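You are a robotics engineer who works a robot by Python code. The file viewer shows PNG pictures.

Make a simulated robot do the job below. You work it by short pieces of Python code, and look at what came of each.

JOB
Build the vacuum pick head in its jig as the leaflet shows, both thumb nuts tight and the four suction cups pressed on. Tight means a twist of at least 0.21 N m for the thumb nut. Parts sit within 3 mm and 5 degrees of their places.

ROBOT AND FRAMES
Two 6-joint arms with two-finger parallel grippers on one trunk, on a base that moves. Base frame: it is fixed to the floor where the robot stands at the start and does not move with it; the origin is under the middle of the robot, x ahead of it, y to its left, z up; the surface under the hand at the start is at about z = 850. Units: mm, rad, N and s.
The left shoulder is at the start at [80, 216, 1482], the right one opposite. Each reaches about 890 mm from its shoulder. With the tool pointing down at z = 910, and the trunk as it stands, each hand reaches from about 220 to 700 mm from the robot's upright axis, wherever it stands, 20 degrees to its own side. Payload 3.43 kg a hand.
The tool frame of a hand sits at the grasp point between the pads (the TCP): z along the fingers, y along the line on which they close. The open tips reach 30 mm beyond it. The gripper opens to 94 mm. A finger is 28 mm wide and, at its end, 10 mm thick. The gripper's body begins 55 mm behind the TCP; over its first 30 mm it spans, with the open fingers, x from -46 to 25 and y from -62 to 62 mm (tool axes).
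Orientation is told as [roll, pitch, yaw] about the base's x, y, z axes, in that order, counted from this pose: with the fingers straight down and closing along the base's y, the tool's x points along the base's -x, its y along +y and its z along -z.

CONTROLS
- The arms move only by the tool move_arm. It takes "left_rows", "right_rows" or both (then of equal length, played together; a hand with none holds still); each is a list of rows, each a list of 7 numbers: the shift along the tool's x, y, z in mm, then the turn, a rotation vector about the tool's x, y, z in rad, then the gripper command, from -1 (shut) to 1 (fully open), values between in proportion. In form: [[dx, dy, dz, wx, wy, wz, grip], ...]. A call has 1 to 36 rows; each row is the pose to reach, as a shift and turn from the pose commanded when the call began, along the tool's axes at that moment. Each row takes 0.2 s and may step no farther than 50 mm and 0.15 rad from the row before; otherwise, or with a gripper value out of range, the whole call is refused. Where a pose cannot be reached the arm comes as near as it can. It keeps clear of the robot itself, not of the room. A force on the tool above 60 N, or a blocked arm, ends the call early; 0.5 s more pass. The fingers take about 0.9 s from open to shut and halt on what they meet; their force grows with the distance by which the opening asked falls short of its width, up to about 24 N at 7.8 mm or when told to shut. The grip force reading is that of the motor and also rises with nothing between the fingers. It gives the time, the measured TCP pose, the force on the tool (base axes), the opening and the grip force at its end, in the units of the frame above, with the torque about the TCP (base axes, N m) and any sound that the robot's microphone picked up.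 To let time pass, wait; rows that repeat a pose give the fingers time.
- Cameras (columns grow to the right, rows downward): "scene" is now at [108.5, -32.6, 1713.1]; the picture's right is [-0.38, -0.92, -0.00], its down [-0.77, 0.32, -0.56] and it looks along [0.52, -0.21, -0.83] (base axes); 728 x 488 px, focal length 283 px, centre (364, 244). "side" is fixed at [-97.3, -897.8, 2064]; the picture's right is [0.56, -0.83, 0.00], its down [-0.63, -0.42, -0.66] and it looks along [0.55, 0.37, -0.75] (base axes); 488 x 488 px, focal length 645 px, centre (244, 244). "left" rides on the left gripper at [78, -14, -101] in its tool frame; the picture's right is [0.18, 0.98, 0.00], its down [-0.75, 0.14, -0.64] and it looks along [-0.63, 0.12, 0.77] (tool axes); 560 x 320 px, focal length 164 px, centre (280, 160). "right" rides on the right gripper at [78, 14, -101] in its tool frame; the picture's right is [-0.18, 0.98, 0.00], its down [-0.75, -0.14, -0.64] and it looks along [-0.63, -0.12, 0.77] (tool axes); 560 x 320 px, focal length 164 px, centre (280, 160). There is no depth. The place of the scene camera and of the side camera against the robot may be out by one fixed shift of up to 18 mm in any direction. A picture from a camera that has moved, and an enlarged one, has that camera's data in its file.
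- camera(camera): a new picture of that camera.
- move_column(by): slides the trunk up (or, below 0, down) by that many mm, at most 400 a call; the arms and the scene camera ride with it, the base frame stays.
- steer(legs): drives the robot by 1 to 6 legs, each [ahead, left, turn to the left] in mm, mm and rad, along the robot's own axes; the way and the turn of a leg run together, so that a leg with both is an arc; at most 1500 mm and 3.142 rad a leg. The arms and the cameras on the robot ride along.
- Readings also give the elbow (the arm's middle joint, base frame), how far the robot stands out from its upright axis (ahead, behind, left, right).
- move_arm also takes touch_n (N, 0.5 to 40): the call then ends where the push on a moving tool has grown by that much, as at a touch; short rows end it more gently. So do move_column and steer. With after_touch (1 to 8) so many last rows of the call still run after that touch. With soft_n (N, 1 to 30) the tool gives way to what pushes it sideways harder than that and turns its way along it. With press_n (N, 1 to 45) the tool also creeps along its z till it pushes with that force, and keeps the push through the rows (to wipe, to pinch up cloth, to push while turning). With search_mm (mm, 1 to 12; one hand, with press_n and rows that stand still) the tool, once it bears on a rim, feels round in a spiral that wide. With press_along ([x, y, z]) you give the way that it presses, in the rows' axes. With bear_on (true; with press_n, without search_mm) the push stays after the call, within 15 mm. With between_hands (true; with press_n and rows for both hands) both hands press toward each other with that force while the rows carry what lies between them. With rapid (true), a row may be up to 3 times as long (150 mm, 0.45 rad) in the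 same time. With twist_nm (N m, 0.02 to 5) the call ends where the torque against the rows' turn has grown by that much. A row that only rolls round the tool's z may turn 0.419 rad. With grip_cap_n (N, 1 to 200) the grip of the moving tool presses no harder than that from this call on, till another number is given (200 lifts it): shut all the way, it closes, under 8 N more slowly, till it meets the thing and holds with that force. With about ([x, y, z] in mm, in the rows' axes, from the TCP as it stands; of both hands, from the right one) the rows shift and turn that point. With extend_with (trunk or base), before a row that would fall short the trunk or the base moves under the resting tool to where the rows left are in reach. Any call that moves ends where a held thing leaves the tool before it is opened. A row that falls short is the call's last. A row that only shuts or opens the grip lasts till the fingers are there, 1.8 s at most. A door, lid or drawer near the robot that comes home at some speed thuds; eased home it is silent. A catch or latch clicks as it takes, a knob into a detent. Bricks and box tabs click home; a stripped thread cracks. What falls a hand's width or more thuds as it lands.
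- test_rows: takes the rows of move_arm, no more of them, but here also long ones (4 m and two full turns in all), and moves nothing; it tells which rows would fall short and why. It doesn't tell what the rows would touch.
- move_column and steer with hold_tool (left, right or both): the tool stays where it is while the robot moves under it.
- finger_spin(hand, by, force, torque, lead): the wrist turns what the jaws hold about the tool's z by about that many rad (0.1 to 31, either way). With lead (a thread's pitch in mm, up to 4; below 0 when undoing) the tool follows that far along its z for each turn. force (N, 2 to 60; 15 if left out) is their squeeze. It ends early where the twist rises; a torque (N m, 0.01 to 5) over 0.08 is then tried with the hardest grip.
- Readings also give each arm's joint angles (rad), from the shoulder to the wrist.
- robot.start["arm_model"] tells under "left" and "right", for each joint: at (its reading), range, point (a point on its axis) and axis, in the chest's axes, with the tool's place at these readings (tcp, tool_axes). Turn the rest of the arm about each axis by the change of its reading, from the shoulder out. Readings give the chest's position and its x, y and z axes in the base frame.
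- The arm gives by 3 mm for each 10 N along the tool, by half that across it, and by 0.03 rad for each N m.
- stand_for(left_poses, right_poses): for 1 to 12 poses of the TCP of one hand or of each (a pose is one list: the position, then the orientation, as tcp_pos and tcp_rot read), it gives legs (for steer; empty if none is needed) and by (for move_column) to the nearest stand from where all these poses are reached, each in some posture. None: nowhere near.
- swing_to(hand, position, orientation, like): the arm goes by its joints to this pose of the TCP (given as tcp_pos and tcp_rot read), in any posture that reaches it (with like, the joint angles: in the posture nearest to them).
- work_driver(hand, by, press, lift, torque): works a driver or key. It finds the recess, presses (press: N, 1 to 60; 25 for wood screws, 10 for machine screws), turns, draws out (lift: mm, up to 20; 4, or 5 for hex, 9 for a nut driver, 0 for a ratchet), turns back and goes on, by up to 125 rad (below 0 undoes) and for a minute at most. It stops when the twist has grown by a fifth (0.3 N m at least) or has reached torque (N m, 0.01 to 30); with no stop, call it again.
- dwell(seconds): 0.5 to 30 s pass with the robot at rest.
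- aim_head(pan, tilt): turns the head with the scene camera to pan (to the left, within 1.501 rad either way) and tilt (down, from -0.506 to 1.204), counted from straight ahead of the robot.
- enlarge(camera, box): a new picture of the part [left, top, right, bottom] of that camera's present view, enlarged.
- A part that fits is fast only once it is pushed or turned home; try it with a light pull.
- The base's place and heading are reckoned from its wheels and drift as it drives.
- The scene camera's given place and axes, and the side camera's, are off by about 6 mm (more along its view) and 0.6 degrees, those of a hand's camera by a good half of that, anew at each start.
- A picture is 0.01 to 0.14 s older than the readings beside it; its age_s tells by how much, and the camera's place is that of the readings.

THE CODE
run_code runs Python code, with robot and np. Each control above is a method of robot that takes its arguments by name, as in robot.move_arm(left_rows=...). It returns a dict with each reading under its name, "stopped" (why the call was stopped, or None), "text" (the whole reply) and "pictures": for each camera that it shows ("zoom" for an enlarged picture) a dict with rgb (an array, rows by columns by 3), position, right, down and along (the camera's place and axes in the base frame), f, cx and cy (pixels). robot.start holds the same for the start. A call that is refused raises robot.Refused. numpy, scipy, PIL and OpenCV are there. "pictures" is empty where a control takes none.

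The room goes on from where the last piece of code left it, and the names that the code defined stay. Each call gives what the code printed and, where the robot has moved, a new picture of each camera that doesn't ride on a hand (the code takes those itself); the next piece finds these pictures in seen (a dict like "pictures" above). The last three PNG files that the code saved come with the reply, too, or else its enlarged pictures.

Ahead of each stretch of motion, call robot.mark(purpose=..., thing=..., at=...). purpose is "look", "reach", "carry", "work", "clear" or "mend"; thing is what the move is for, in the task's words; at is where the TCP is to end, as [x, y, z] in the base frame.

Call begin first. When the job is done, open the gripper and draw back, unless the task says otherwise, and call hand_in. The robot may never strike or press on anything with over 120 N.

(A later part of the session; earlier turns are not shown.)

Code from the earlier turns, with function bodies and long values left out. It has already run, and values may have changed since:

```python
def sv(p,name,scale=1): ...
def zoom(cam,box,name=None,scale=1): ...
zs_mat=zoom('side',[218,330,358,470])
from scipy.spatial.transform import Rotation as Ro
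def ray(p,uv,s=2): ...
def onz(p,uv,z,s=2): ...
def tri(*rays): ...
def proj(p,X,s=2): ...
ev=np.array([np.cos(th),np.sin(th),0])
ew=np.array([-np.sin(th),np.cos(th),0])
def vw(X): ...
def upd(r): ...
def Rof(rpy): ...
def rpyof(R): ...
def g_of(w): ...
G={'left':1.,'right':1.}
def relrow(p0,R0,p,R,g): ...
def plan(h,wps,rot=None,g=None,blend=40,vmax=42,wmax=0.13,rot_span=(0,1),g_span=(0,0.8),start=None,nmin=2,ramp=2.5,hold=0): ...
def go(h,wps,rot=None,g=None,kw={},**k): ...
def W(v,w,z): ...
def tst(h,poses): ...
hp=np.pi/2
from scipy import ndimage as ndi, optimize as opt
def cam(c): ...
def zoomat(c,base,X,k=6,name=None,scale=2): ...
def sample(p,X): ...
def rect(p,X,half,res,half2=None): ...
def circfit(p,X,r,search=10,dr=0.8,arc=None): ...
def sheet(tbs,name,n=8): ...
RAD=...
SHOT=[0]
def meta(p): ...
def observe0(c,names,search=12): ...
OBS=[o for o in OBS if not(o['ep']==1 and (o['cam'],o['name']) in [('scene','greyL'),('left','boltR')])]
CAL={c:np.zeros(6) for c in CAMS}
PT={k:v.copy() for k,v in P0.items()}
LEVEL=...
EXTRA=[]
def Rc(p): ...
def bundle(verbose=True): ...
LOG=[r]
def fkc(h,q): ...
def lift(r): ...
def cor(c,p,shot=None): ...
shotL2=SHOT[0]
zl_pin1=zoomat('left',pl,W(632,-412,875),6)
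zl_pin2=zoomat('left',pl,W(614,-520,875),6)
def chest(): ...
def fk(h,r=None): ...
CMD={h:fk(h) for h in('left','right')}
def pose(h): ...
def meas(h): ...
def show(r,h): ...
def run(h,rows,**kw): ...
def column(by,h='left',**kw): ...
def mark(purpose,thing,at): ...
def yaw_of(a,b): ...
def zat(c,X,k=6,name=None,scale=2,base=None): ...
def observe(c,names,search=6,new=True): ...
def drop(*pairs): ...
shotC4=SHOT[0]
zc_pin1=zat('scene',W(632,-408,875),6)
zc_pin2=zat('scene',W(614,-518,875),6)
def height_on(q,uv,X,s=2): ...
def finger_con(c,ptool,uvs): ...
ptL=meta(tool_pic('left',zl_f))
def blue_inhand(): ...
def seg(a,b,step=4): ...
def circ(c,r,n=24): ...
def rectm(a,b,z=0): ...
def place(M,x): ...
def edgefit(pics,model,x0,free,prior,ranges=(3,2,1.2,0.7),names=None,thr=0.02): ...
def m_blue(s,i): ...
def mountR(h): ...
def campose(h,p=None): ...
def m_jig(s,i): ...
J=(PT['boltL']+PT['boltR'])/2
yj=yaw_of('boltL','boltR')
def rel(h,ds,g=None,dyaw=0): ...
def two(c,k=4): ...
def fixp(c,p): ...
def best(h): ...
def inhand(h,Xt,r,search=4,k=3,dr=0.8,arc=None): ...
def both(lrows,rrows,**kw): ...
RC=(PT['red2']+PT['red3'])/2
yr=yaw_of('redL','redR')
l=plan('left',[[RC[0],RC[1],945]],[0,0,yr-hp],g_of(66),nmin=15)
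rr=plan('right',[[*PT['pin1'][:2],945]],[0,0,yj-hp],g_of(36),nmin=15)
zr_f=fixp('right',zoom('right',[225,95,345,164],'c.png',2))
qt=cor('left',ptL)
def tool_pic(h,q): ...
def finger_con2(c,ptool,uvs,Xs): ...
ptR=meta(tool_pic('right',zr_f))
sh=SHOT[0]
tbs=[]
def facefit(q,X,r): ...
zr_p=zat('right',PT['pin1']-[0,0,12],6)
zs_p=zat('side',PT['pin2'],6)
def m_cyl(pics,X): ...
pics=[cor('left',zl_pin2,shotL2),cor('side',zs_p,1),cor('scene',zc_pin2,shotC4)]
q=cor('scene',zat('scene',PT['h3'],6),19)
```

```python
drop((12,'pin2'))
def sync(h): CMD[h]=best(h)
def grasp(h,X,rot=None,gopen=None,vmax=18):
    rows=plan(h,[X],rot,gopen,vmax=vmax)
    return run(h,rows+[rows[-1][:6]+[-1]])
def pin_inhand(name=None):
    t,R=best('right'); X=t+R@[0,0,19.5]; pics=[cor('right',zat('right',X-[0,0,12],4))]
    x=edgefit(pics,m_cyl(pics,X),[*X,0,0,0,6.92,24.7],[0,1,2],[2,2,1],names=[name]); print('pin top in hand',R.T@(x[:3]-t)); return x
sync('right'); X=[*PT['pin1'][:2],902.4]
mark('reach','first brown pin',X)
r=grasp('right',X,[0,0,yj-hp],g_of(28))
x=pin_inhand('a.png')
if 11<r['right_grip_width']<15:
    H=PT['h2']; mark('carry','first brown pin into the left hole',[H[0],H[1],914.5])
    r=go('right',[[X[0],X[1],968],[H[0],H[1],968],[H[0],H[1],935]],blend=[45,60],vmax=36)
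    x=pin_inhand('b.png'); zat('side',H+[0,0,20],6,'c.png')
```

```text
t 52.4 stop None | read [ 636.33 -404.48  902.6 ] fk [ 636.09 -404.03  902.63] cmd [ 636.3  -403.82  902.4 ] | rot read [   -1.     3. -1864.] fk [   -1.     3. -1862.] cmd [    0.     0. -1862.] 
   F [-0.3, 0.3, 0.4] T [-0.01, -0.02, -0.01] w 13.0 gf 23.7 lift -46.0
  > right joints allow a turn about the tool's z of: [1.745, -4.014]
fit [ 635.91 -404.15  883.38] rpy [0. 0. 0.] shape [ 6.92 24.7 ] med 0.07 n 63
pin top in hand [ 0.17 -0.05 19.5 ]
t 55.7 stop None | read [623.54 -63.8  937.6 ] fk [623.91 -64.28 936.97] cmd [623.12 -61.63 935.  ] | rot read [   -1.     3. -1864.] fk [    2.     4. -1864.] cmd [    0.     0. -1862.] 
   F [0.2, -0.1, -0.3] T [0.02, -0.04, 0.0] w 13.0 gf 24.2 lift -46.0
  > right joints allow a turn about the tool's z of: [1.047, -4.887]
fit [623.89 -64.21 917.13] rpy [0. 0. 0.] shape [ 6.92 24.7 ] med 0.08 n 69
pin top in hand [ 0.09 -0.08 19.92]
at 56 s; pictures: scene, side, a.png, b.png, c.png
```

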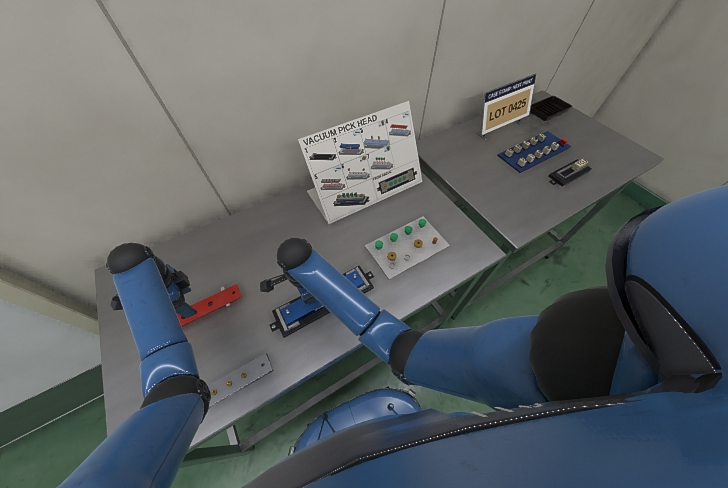

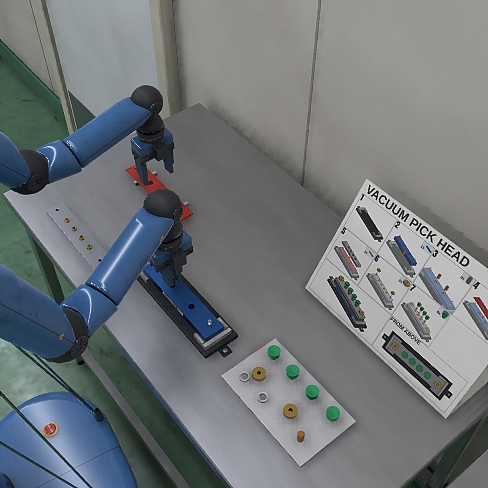

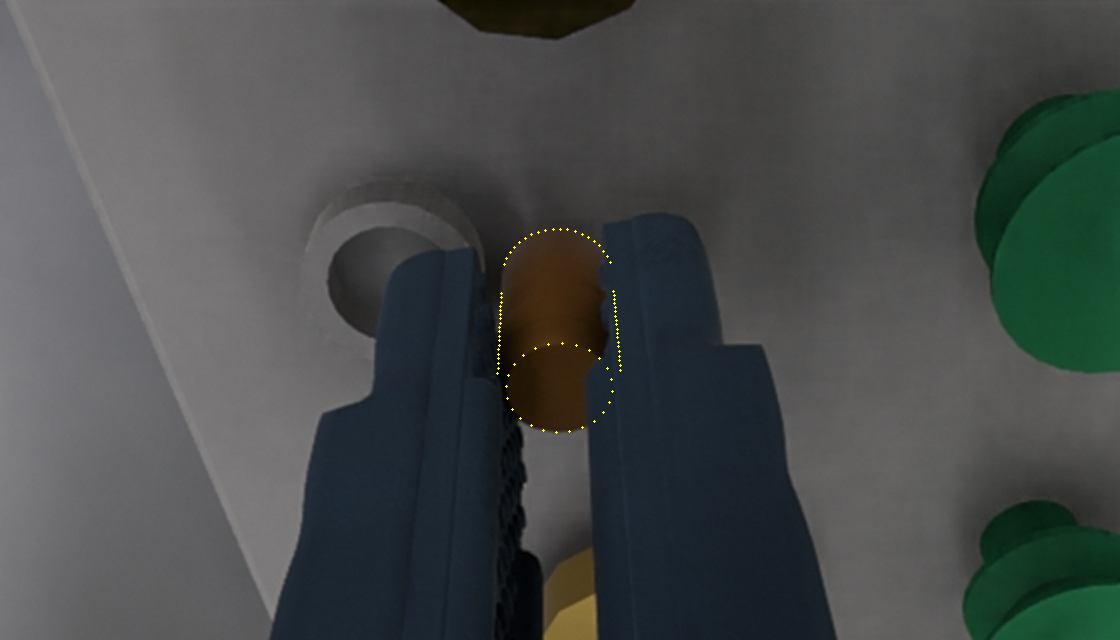

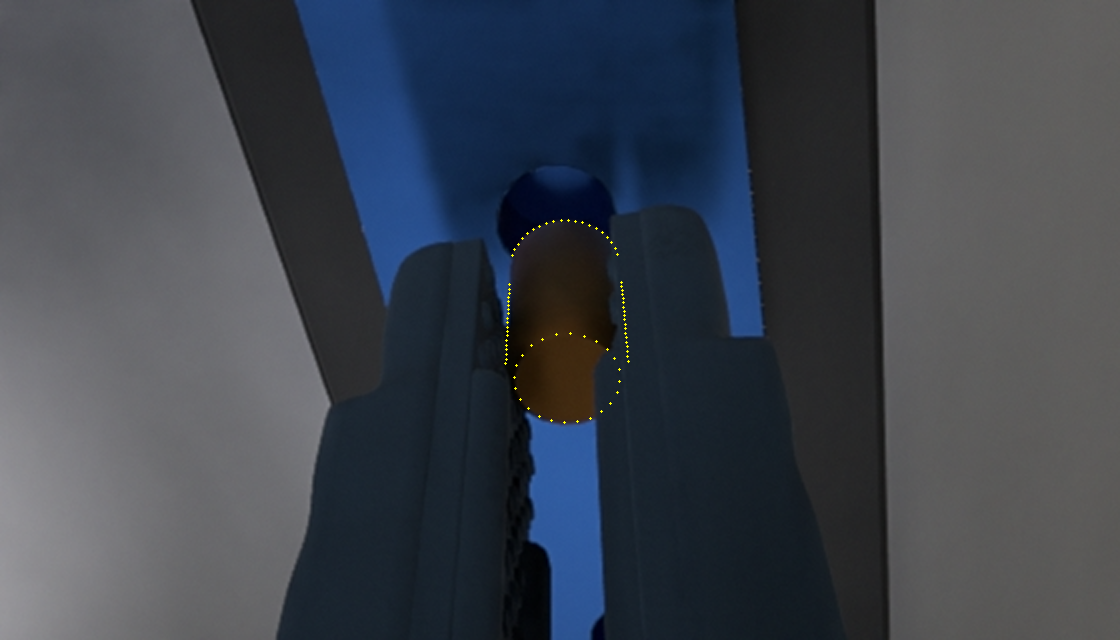

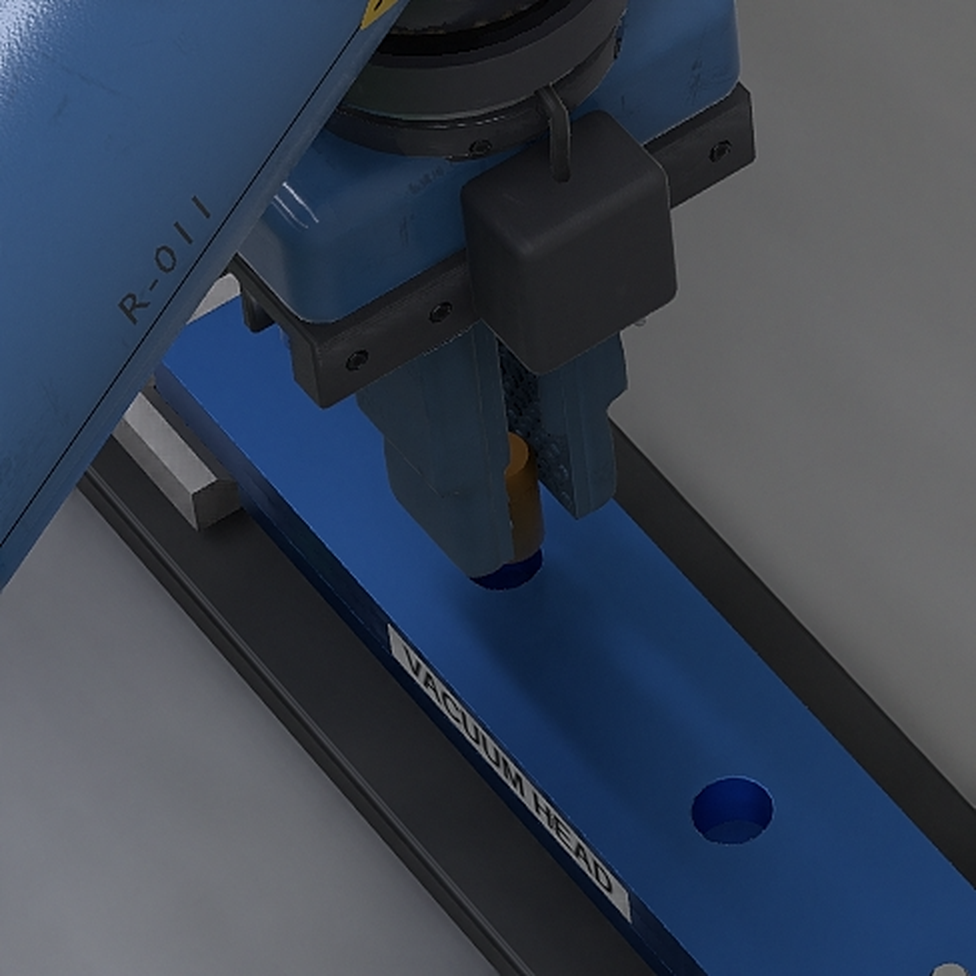

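```python
def hole_off(n,name=None):
    t,R=best('right'); H=PT[n]; q=cor('right',zat('right',H,4))
    m=circ([0,0,0],7.65,72); m=m[m[:,1]>-1.0]
    xh=edgefit([q],lambda s,i:m,[*H,0,0,yj],[0,1],[2,2],names=[name],ranges=(2,1.2,0.7))
    tip=t+R@[PIN[0],PIN[1],PIN[2]+26]
    d=xh[:3]-tip; print('hole - pin end',vw(d)); return d
PIN=[0.1,-0.06,19.7]
d=hole_off('h2')
r=run('right',rel('right',[[d[0]*.7,d[1]*.7,-3],[d[0],d[1],-5.5],[d[0],d[1],d[2]+2]]))
d=hole_off('h2','a.png')
```

```text
fit [623.24 -62.22 882.53] rpy [   0.      0.   -290.76] shape [] med 0.07 n 39
hole - pin end [-0.65  1.86 -8.82]
t 56.7 stop None | read [623.52 -60.76 928.3 ] fk [623.17 -61.29 928.92] cmd [622.47 -59.76 928.18] | rot read [   -1.     3. -1864.] fk [   -0.     3. -1863.] cmd [    0.     0. -1862.] 
   F [-0.8, 0.0, -1.5] T [0.01, 0.01, -0.03] w 13.0 gf 24.4 lift -46.0
  > right joints allow a turn about the tool's z of: [1.047, -4.887]
fit [623.68 -62.4  882.53] rpy [   0.      0.   -290.76] shape [] med 0.09 n 34
hole - pin end [ 0.32 -1.39 -0.63]
at 57 s; pictures: scene, side, a.png
```

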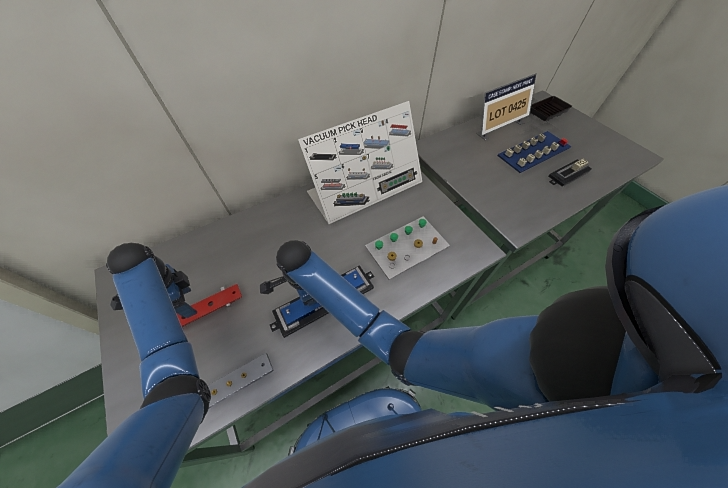

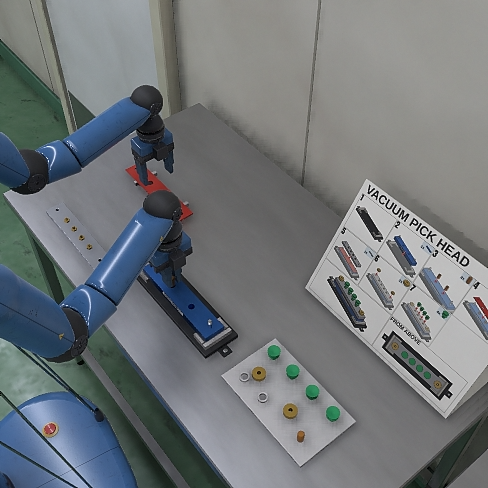

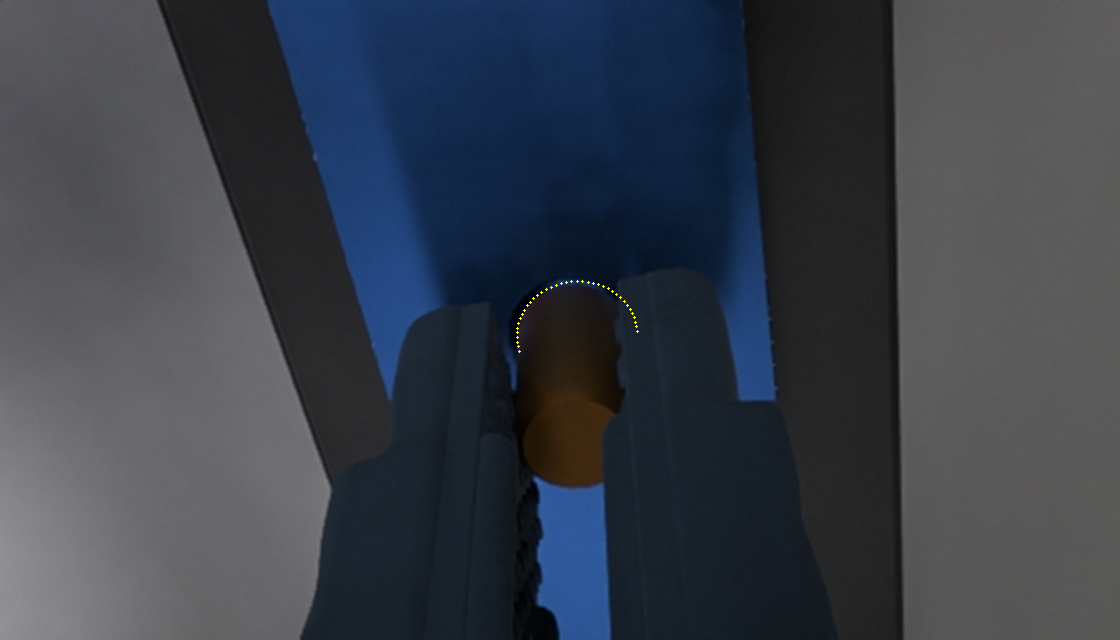

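```python
d=W(-0.1,-1.3,0)
r=run('right',rel('right',[d+[0,0,-z] for z in (0.3,2,4.5,7.5,10,12,13.3,14.3,15,15)]),touch_n=5)
x=pin_inhand('a.png')
```

```text
t 58.9 stop None | read [622.22 -61.28 913.1 ] fk [622.76 -62.87 914.72] cmd [622.37 -61.06 913.18] | rot read [   -2.     3. -1864.] fk [   -0.     3. -1862.] cmd [    0.     0. -1862.] 
   F [-0.4, 0.1, -0.3] T [0.01, 0.0, 0.01] w 13.0 gf 23.8 lift -46.0
  > right joints allow a turn about the tool's z of: [1.047, -4.887]
fit [621.14 -61.27 895.23] rpy [0. 0. 0.] shape [ 6.92 24.7 ] med 0.23 n 74
pin top in hand [ 1.25 -1.47 19.12]
at 59 s; pictures: scene, side, a.png
```

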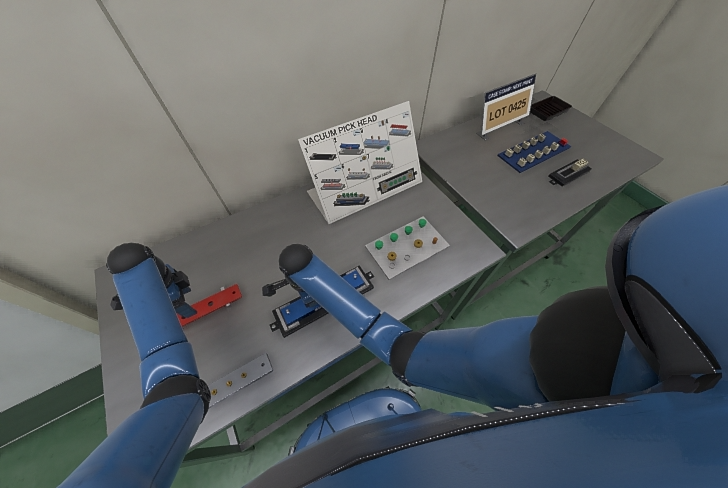

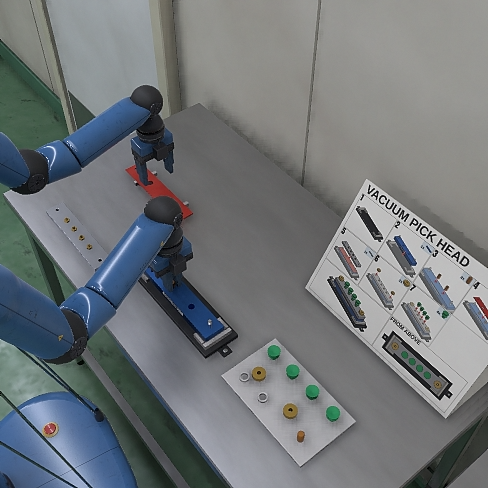

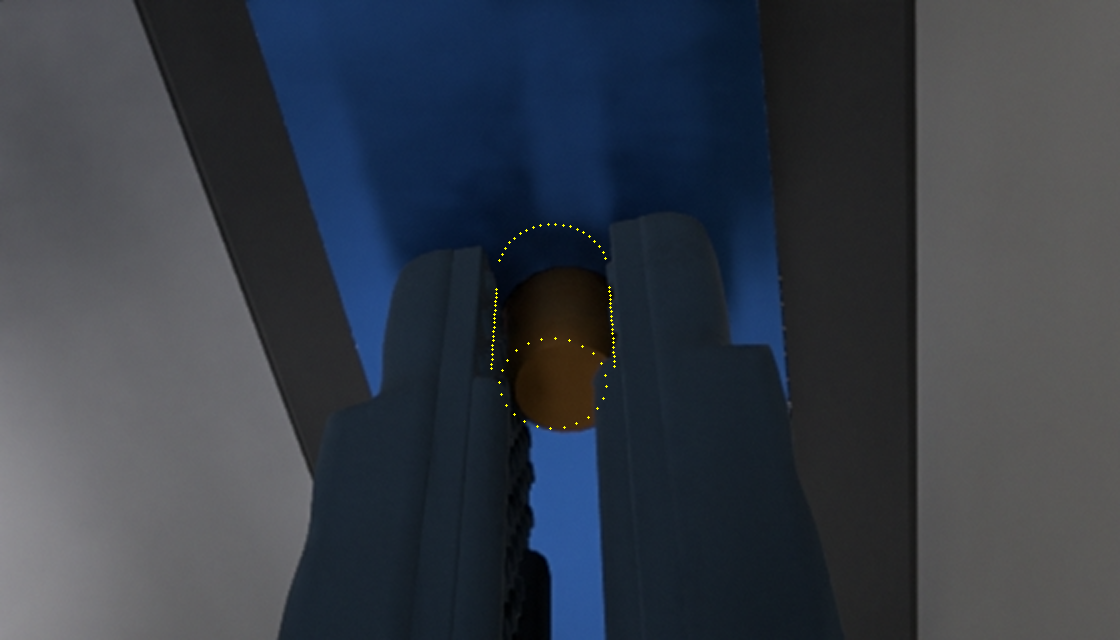

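```python
def release(h,w,what,up=40):
    mark('clear',what,pose(h)[0]+[0,0,up])
    return run(h,rel(h,[[0,0,0]],g_of(w)))
def shut(h,X,lim=2.5):
    d=np.clip(np.array(X)-best(h)[0],-lim,lim); print('left to go',vw(d))
    if np.linalg.norm(d)<1.0: return run(h,rel(h,[[0,0,0]],-1))
    d=d*0.7
    return run(h,rel(h,[d,d],[G[h],-1]))
def pin_inhand(name=None):
    t,R=best('right'); X=t+R@np.array(PIN); pics=[cor('right',zat('right',X-[0,0,12],4))]
    x=edgefit(pics,m_cyl(pics,X),[*X,0,0,0,6.92,24.7],[0,1,2],[2,2,.3],names=[name]); PIN[:]=R.T@(x[:3]-t); print('pin top in hand',np.array(PIN)); return x
r=release('right',30,'first brown pin')
t=pose('right')[0]; X=np.array([*PT['pin2'][:2],902.4])
mark('reach','second brown pin',X)
r=go('right',[[t[0],t[1],965],[X[0],X[1],960],X],blend=[35,45],vmax=40,ramp=3.5)
sv(cam('right'),'a.png',2)
q=cor('right',zat('right',PT['pin2'],4)); C,_,_,tb=circfit(q,PT['pin2'],5.85,3,0); t,R=best('right'); print('pin in tool',R.T@(C-t))
if np.linalg.norm((C-t)[:2])<5:
    r=shut('right',X); PIN[:]=[0,0,best('right')[0][2]-882.9]; pin_inhand('b.png')
zat('side',J+[0,0,25],5,'c.png')
```

```text
t 59.7 stop None | read [622.51 -61.19 912.7 ] fk [622.79 -62.87 913.87] cmd [622.37 -61.06 913.18] | rot read [   -2.     3. -1864.] fk [   -2.     2. -1862.] cmd [    0.     0. -1862.] 
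   F [0.3, 0.4, -0.5] T [-0.01, -0.05, 0.01] w 29.5 gf 0.1 lift -46.0
  > left_mean force: [0.15, 0.0, 0.29]
  > right_mean force: [-0.02, 0.4, 0.3]
  > right joints allow a turn about the tool's z of: [1.047, -4.887]
t 63.6 stop None | read [ 618.82 -515.36  902.  ] fk [ 619.6  -514.63  903.03] cmd [ 619.56 -512.69  902.4 ] | rot read [   -2.     3. -1864.] fk [   -1.     3. -1863.] cmd [    0.     0. -1862.] 
   F [1.3, 0.2, -0.3] T [0.01, -0.01, 0.02] w 29.5 gf 0.0 lift -46.0
  > right joints allow a turn about the tool's z of: [1.92, -3.84]
pin in tool [ 0.82 -0.95 20.05]
left to go [-0.06  2.12 -0.56]
t 64.5 stop None | read [ 619.51 -513.88  902.3 ] fk [ 619.5  -513.33  902.34] cmd [ 619.51 -511.2   902.01] | rot read [   -2.     3. -1864.] fk [   -2.     4. -1862.] cmd [    0.     0. -1862.] 
   F [-1.0, -0.7, 0.5] T [0.0, -0.03, 0.03] w 12.7 gf 23.7 lift -46.0
  > right joints allow a turn about the tool's z of: [1.92, -3.84]
fit [ 618.77 -515.02  879.35] rpy [0. 0. 0.] shape [ 6.92 24.7 ] med 0.27 n 68
pin top in hand [-1.49 -1.13 22.8 ]
at 65 s; pictures: scene, side, a.png, b.png, c.png
```

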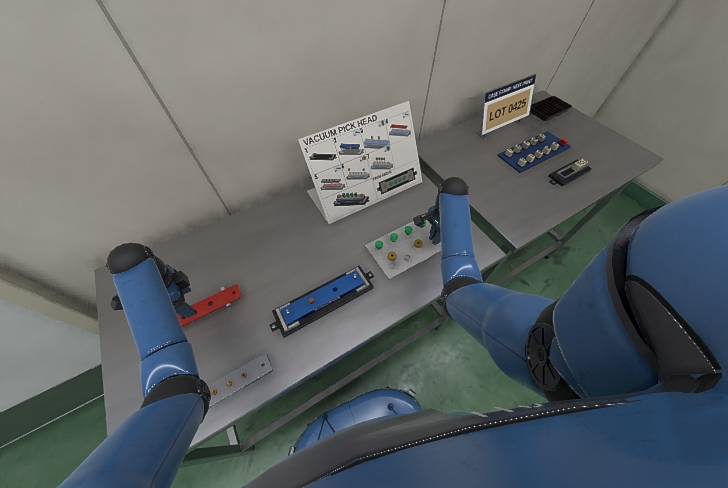

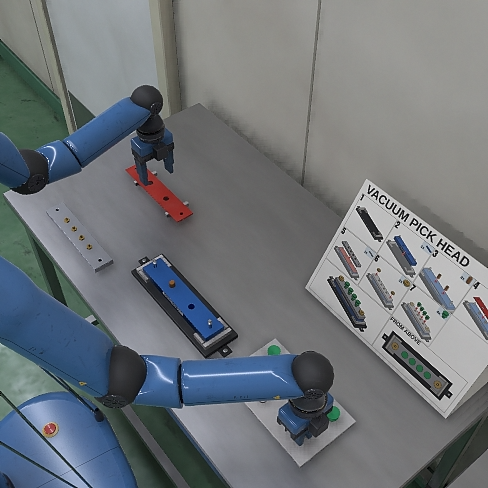

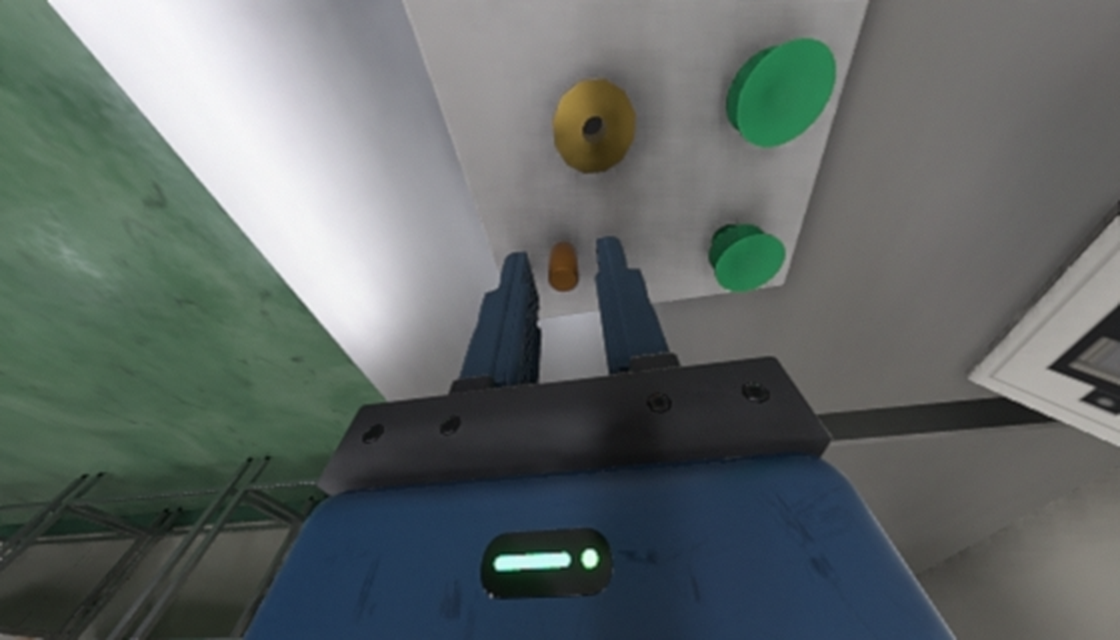

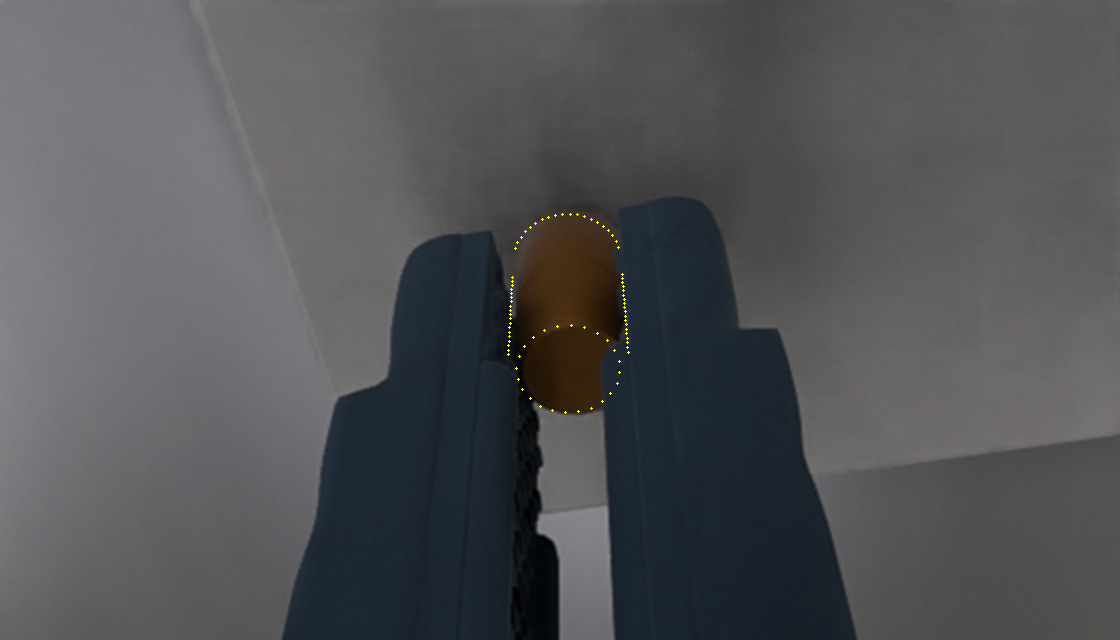

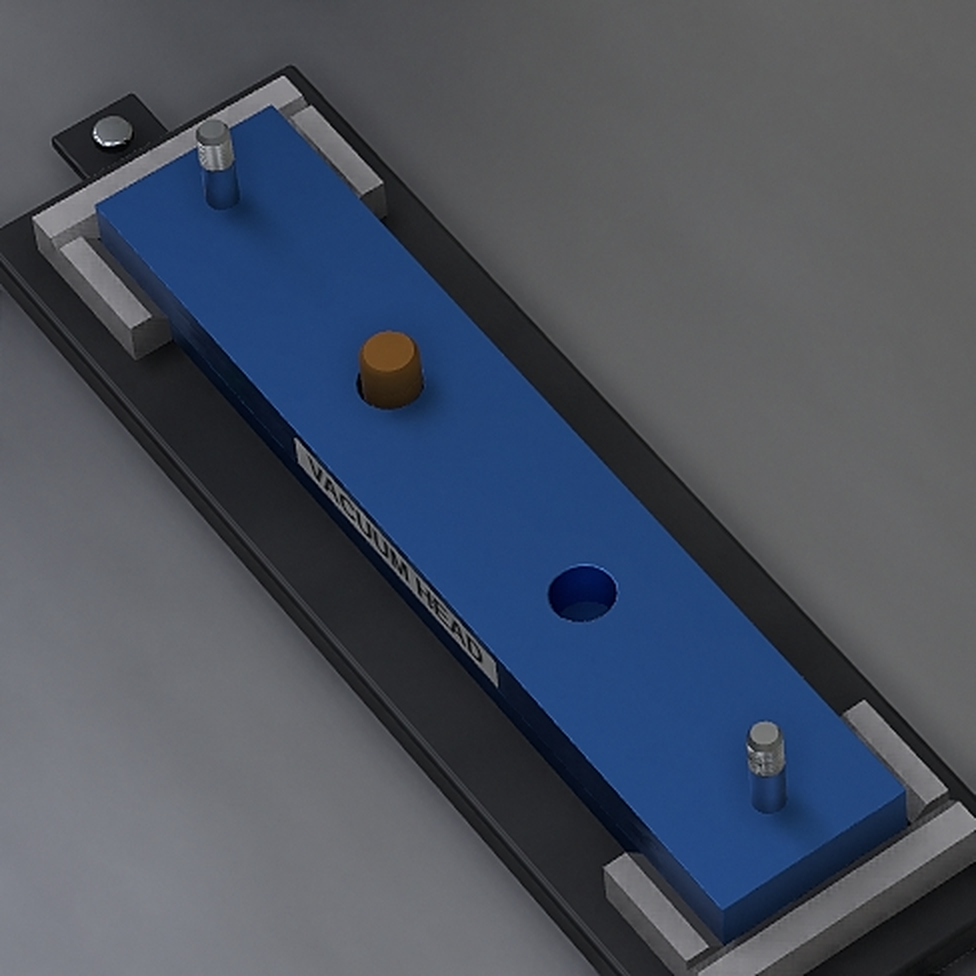

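```python
PIN[:]=[0.35,-0.15,19.6]
CMD['right']=(CMD['right'][0]+W(0.2,-1.9,0.7),CMD['right'][1])
H=PT['h3']; mark('carry','second brown pin into the right hole',[H[0],H[1],914.5])
Hh=H+W(0,-0.5,0)
r=go('right',[[X[0],X[1],968],[Hh[0],Hh[1],968],[Hh[0],Hh[1],933]],blend=[45,45],vmax=36,ramp=3.5)
d=hole_off('h3','a.png'); print('by kinematics',vw(H-best('right')[0]))
```

```text
t 68.4 stop None | read [ 624.89 -137.7   932.1 ] fk [ 624.48 -137.14  933.29] cmd [ 623.99 -138.09  933.  ] | rot read [   -2.     3. -1864.] fk [    0.     3. -1863.] cmd [    0.     0. -1862.] 
   F [-0.4, -0.7, 0.4] T [0.01, -0.04, -0.03] w 12.7 gf 23.8 lift -46.0
  > right joints allow a turn about the tool's z of: [1.222, -4.712]
fit [ 624.24 -138.16  882.54] rpy [   0.      0.   -290.76] shape [] med 0.08 n 34
hole - pin end [-0.15 -1.28 -4.9 ]
by kinematics [ -0.67  -0.26 -50.5 ]
at 68 s; pictures: scene, side, a.png
```

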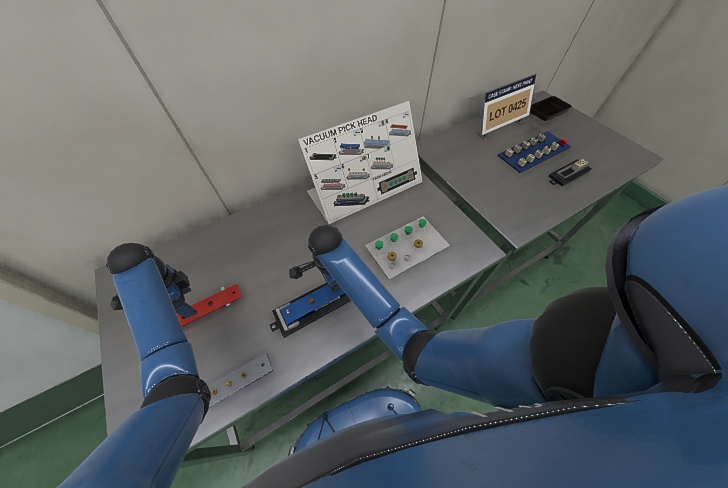

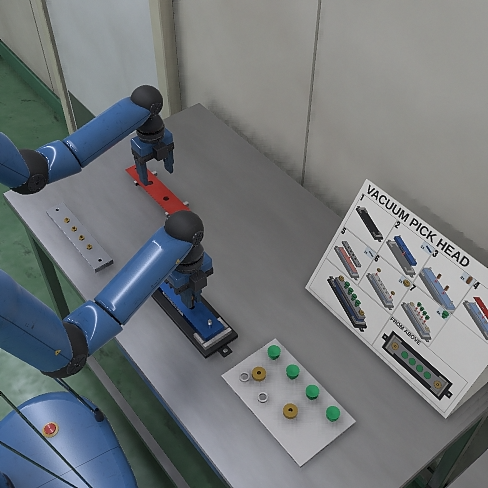

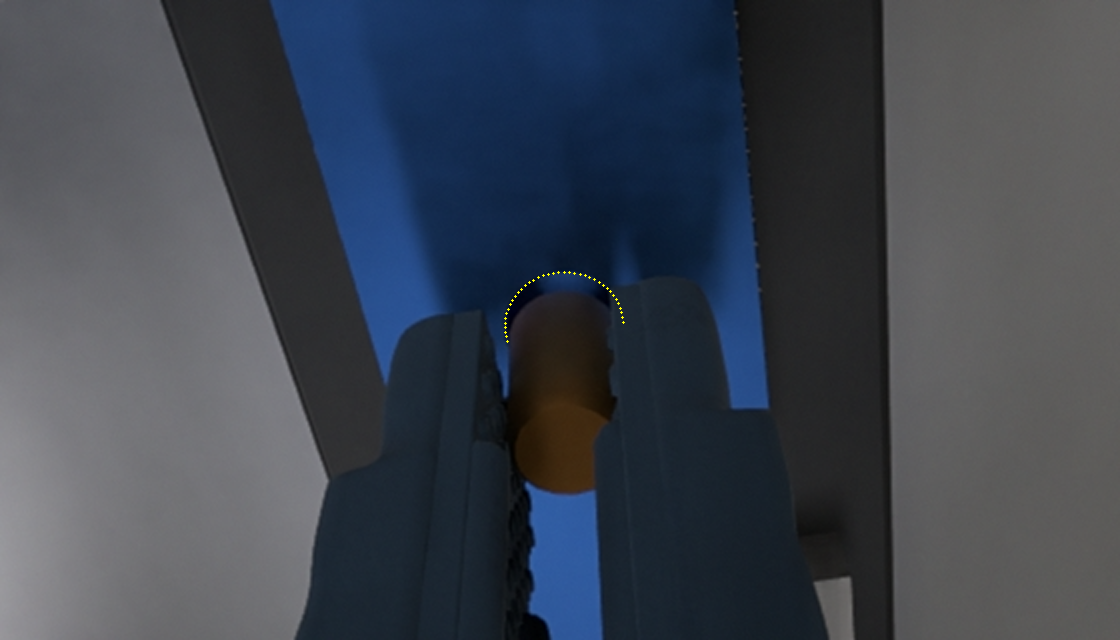

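```python
d=W(-0.25,-0.6,0)
r=run('right',rel('right',[d+[0,0,-z] for z in (2,4,6,8.5,11.5,14,16,17.5,18.7,19.3)]),touch_n=5)
zat('right',PT['h3'],4,'a.png')
```

```text
t 71.0 stop None | read [ 623.22 -137.71  914.8 ] fk [ 623.13 -138.68  914.13] cmd [ 623.74 -138.69  913.7 ] | rot read [   -2.     3. -1864.] fk [   -1.     3. -1864.] cmd [    0.     0. -1862.] 
   F [-0.5, 0.2, -0.1] T [0.0, 0.01, -0.01] w 12.7 gf 23.8 lift -46.0
  > right joints allow a turn about the tool's z of: [1.222, -4.712]
at 71 s; pictures: scene, side, a.png
```

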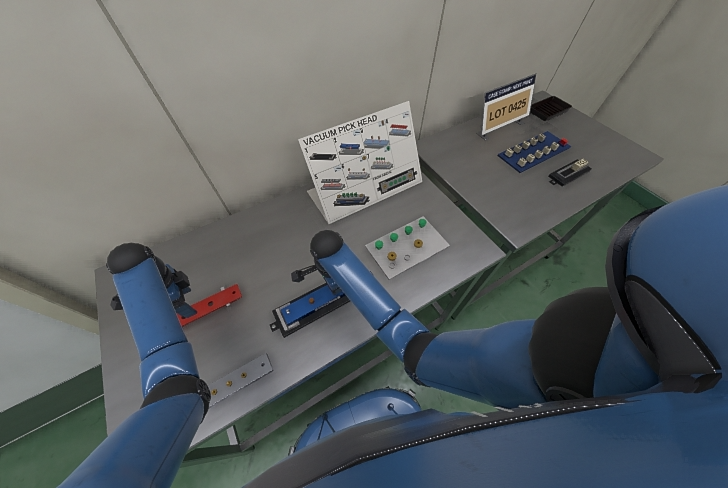

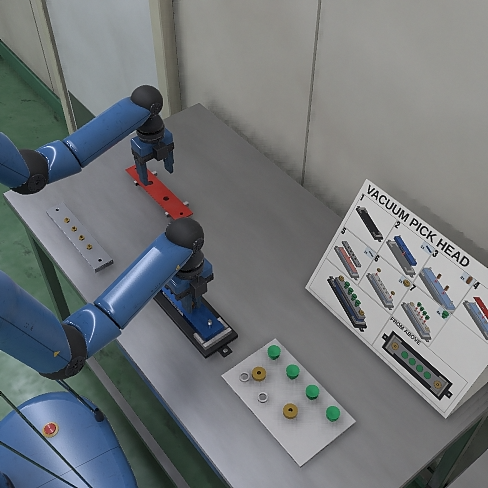

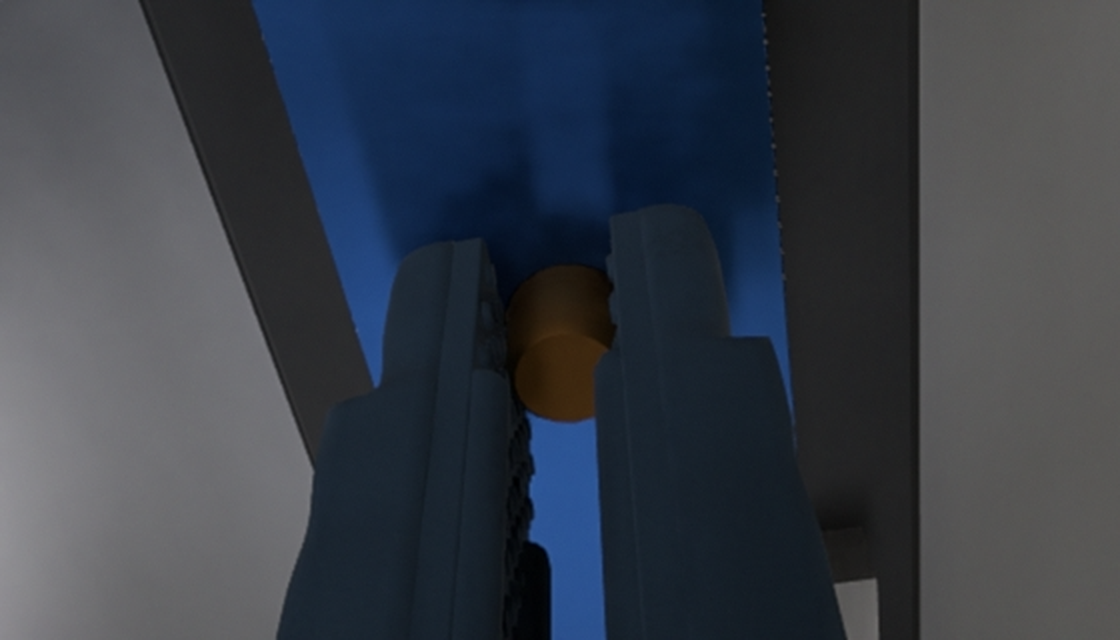

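```python
RC=(PT['red2']+PT['red3'])/2; yr=yaw_of('redL','redR')
def m_red(s,i):
    a,b,tk=s
    return np.vstack([rectm(a,b),circ([0,38,0],8),circ([0,-38,0],8),circ([0,108,0],4.72),circ([0,-108,0],4.72)]+([seg([-a,-b,-tk],[-a,b,-tk]),seg([-a,-b,-tk],[a,-b,-tk],1.5)] if i<2 else []))
pics=two(RC,4.5)+[cor('left',fixp('left',zoom('left',[130,0,430,171])))]
xr=edgefit(pics,m_red,[*RC,0,0,yr,25,125,2.5],range(9),[2,2,2,.01,.01,.01,2,2,2],ranges=(1.5,1,.7,.5),names=['a.png'])
def m_nut(s,i):
    a=np.arange(13)*np.pi/6+np.pi/12; V=s[0]*np.c_[np.cos(a),np.sin(a),0*a]
    return np.vstack([seg(V[k],V[k+1],1.3) for k in range(12)]+[circ([0,0,0],4.22)])
NUT={}
def nutfit(pics,X,names=None,free=(0,1,2,5,6),prior=(1,1,1,.3,1)):
    # orientation from the 12th harmonic of the outline, then an edge fit
    acc=0
    for p in pics:
        an=np.linspace(0,2*np.pi,240,endpoint=False); rs=np.linspace(13.3,16.2,59)
        P=X+rs[None,:,None]*np.stack([np.cos(an),np.sin(an),0*an],-1)[:,None]
        g=np.linalg.norm(ndi.gaussian_filter(np.log(sample(p,P)+15),(1,3,0),order=(0,1,0)),axis=-1); e=rs[g.argmax(1)]
        e=np.clip(e-ndi.median_filter(e,21,mode='wrap'),-.4,.4); acc=acc+(e*np.exp(12j*an)).mean()
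    y=np.angle(acc)/12-np.pi/12; y=(y-yj+np.pi/12)%(np.pi/6)-np.pi/12+yj; print('harmonic',round(abs(acc),3),round(y,3))
    return edgefit(pics,m_nut,[*X,0,0,y,15],free,prior,ranges=(0.8,.6,.4),names=names)
for n,nm in(('nut1','b.png'),('nut2','c.png')):
    NUT[n]=nutfit(two(PT[n],6),PT[n],[nm])
```

```text
Traceback (most recent call last):
  File "code44", line 7, in <module>
    xr=edgefit(pics,m_red,[*RC,0,0,yr,25,125,2.5],range(9),[2,2,2,.01,.01,.01,2,2,2],ranges=(1.5,1,.7,.5),names=['a.png'])
  File "code30", line 31, in edgefit
    x[free]=opt.least_squares(res,x[free],loss='cauchy',f_scale=max(rg/5,0.15),x_scale=prior).x
            ~~~~~~~~~~~~~~~~~^^^^^^^^^^^^^^^^^^^^^^^^^^^^^^^^^^^^^^^^^^^^^^^^^^^^^^^^^^^^^^^^
  File "code30", line 29, in res
    out.append((((proj(p,place(mod(xx,i),xx)[0],1)-m)*n).sum(1)*mm)[ok])
                  ~~~~~~~~~~~~~~~~~~~~~~~~~~~~~~~~^~
ValueError: operands could not be broadcast together with shapes (384,2) (381,2)
at 71 s; pictures: 405_zoom.png, 407_zoom.png, 408_zoom.png
```

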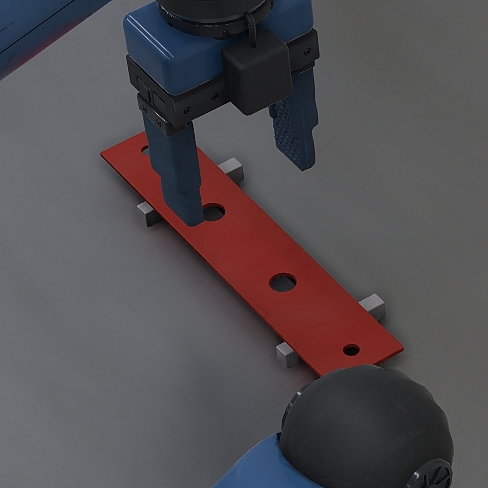

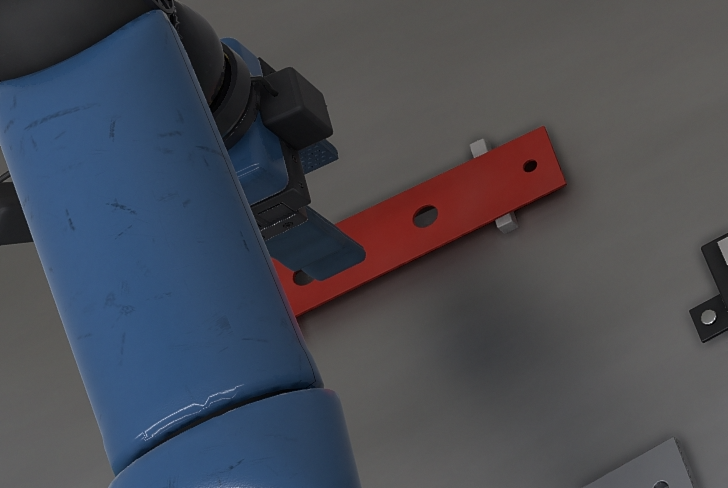

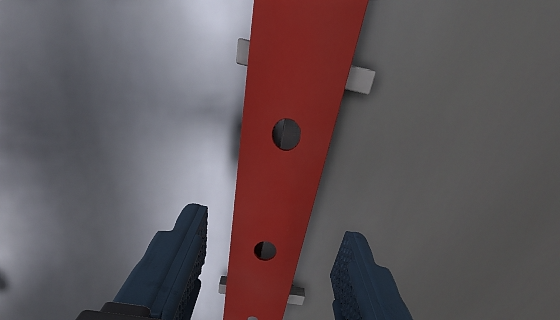

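```python
def segn(a,b,n):
    a=np.array(a,float);b=np.array(b,float);t=(np.arange(n)+.5)/n
    return np.c_[a+t[:,None]*(b-a),np.tile((b-a)/np.linalg.norm(b-a),(n,1))]
def rectm(a,b,z=0): return np.vstack([segn([-a,-b,z],[-a,b,z],62),segn([a,-b,z],[a,b,z],62),segn([-a,b,z],[a,b,z],33),segn([-a,-b,z],[a,-b,z],33)])
def m_red(s,i):
    a,b,tk=s
    return np.vstack([rectm(a,b),circ([0,38,0],8),circ([0,-38,0],8),circ([0,108,0],4.72),circ([0,-108,0],4.72)]+([segn([-a,-b,-tk],[-a,b,-tk],62),segn([-a,-b,-tk],[a,-b,-tk],33)] if i<2 else []))
xr=edgefit(pics,m_red,[*RC,0,0,yr,25,125,2.5],range(9),[2,2,2,.01,.01,.01,2,2,2],ranges=(0.8,.7,.5,.4),names=['a.png'])
def m_nut(s,i):
    a=np.arange(13)*np.pi/6+np.pi/12; V=s[0]*np.c_[np.cos(a),np.sin(a),0*a]
    return np.vstack([segn(V[k],V[k+1],6) for k in range(12)]+[circ([0,0,0],4.22)])
NUT={}
def nutfit(pics,X,names=None,free=(0,1,2,5,6),prior=(1,1,1,.3,1)):
    acc=0
    for p in pics:
        an=np.linspace(0,2*np.pi,240,endpoint=False); rs=np.linspace(13.3,16.2,59)
        P=X+rs[None,:,None]*np.stack([np.cos(an),np.sin(an),0*an],-1)[:,None]
        g=np.linalg.norm(ndi.gaussian_filter(np.log(sample(p,P)+15),(1,3,0),order=(0,1,0)),axis=-1); e=rs[g.argmax(1)]
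        e=np.clip(e-ndi.median_filter(e,21,mode='wrap'),-.4,.4); acc=acc+(e*np.exp(12j*an)).mean()
    y=np.angle(acc)/12-np.pi/12; y=(y-yj+np.pi/12)%(np.pi/6)-np.pi/12+yj; print('harmonic',round(abs(acc),3),round(y,3))
    return edgefit(pics,m_nut,[*X,0,0,y,15],free,prior,ranges=(0.8,.6,.4),names=names)
for n,nm in(('nut1','b.png'),('nut2','c.png')):
    NUT[n]=nutfit(two(PT[n],6),PT[n],[nm])
```

```text
fit [776.28 238.44 863.48] rpy [  -0.17    6.68 -294.5 ] shape [ 25.04 126.15   0.31] med 0.11 n 755
harmonic 0.157 -0.064
fit [ 642.46 -355.46  872.57] rpy [  0.     0.   -62.04] shape [14.96] med 0.09 n 192
harmonic 0.176 -0.394
fit [ 639.5  -459.26  872.62] rpy [   0.      0.   -388.99] shape [14.98] med 0.08 n 192
at 71 s; pictures: a.png, b.png, c.png
```

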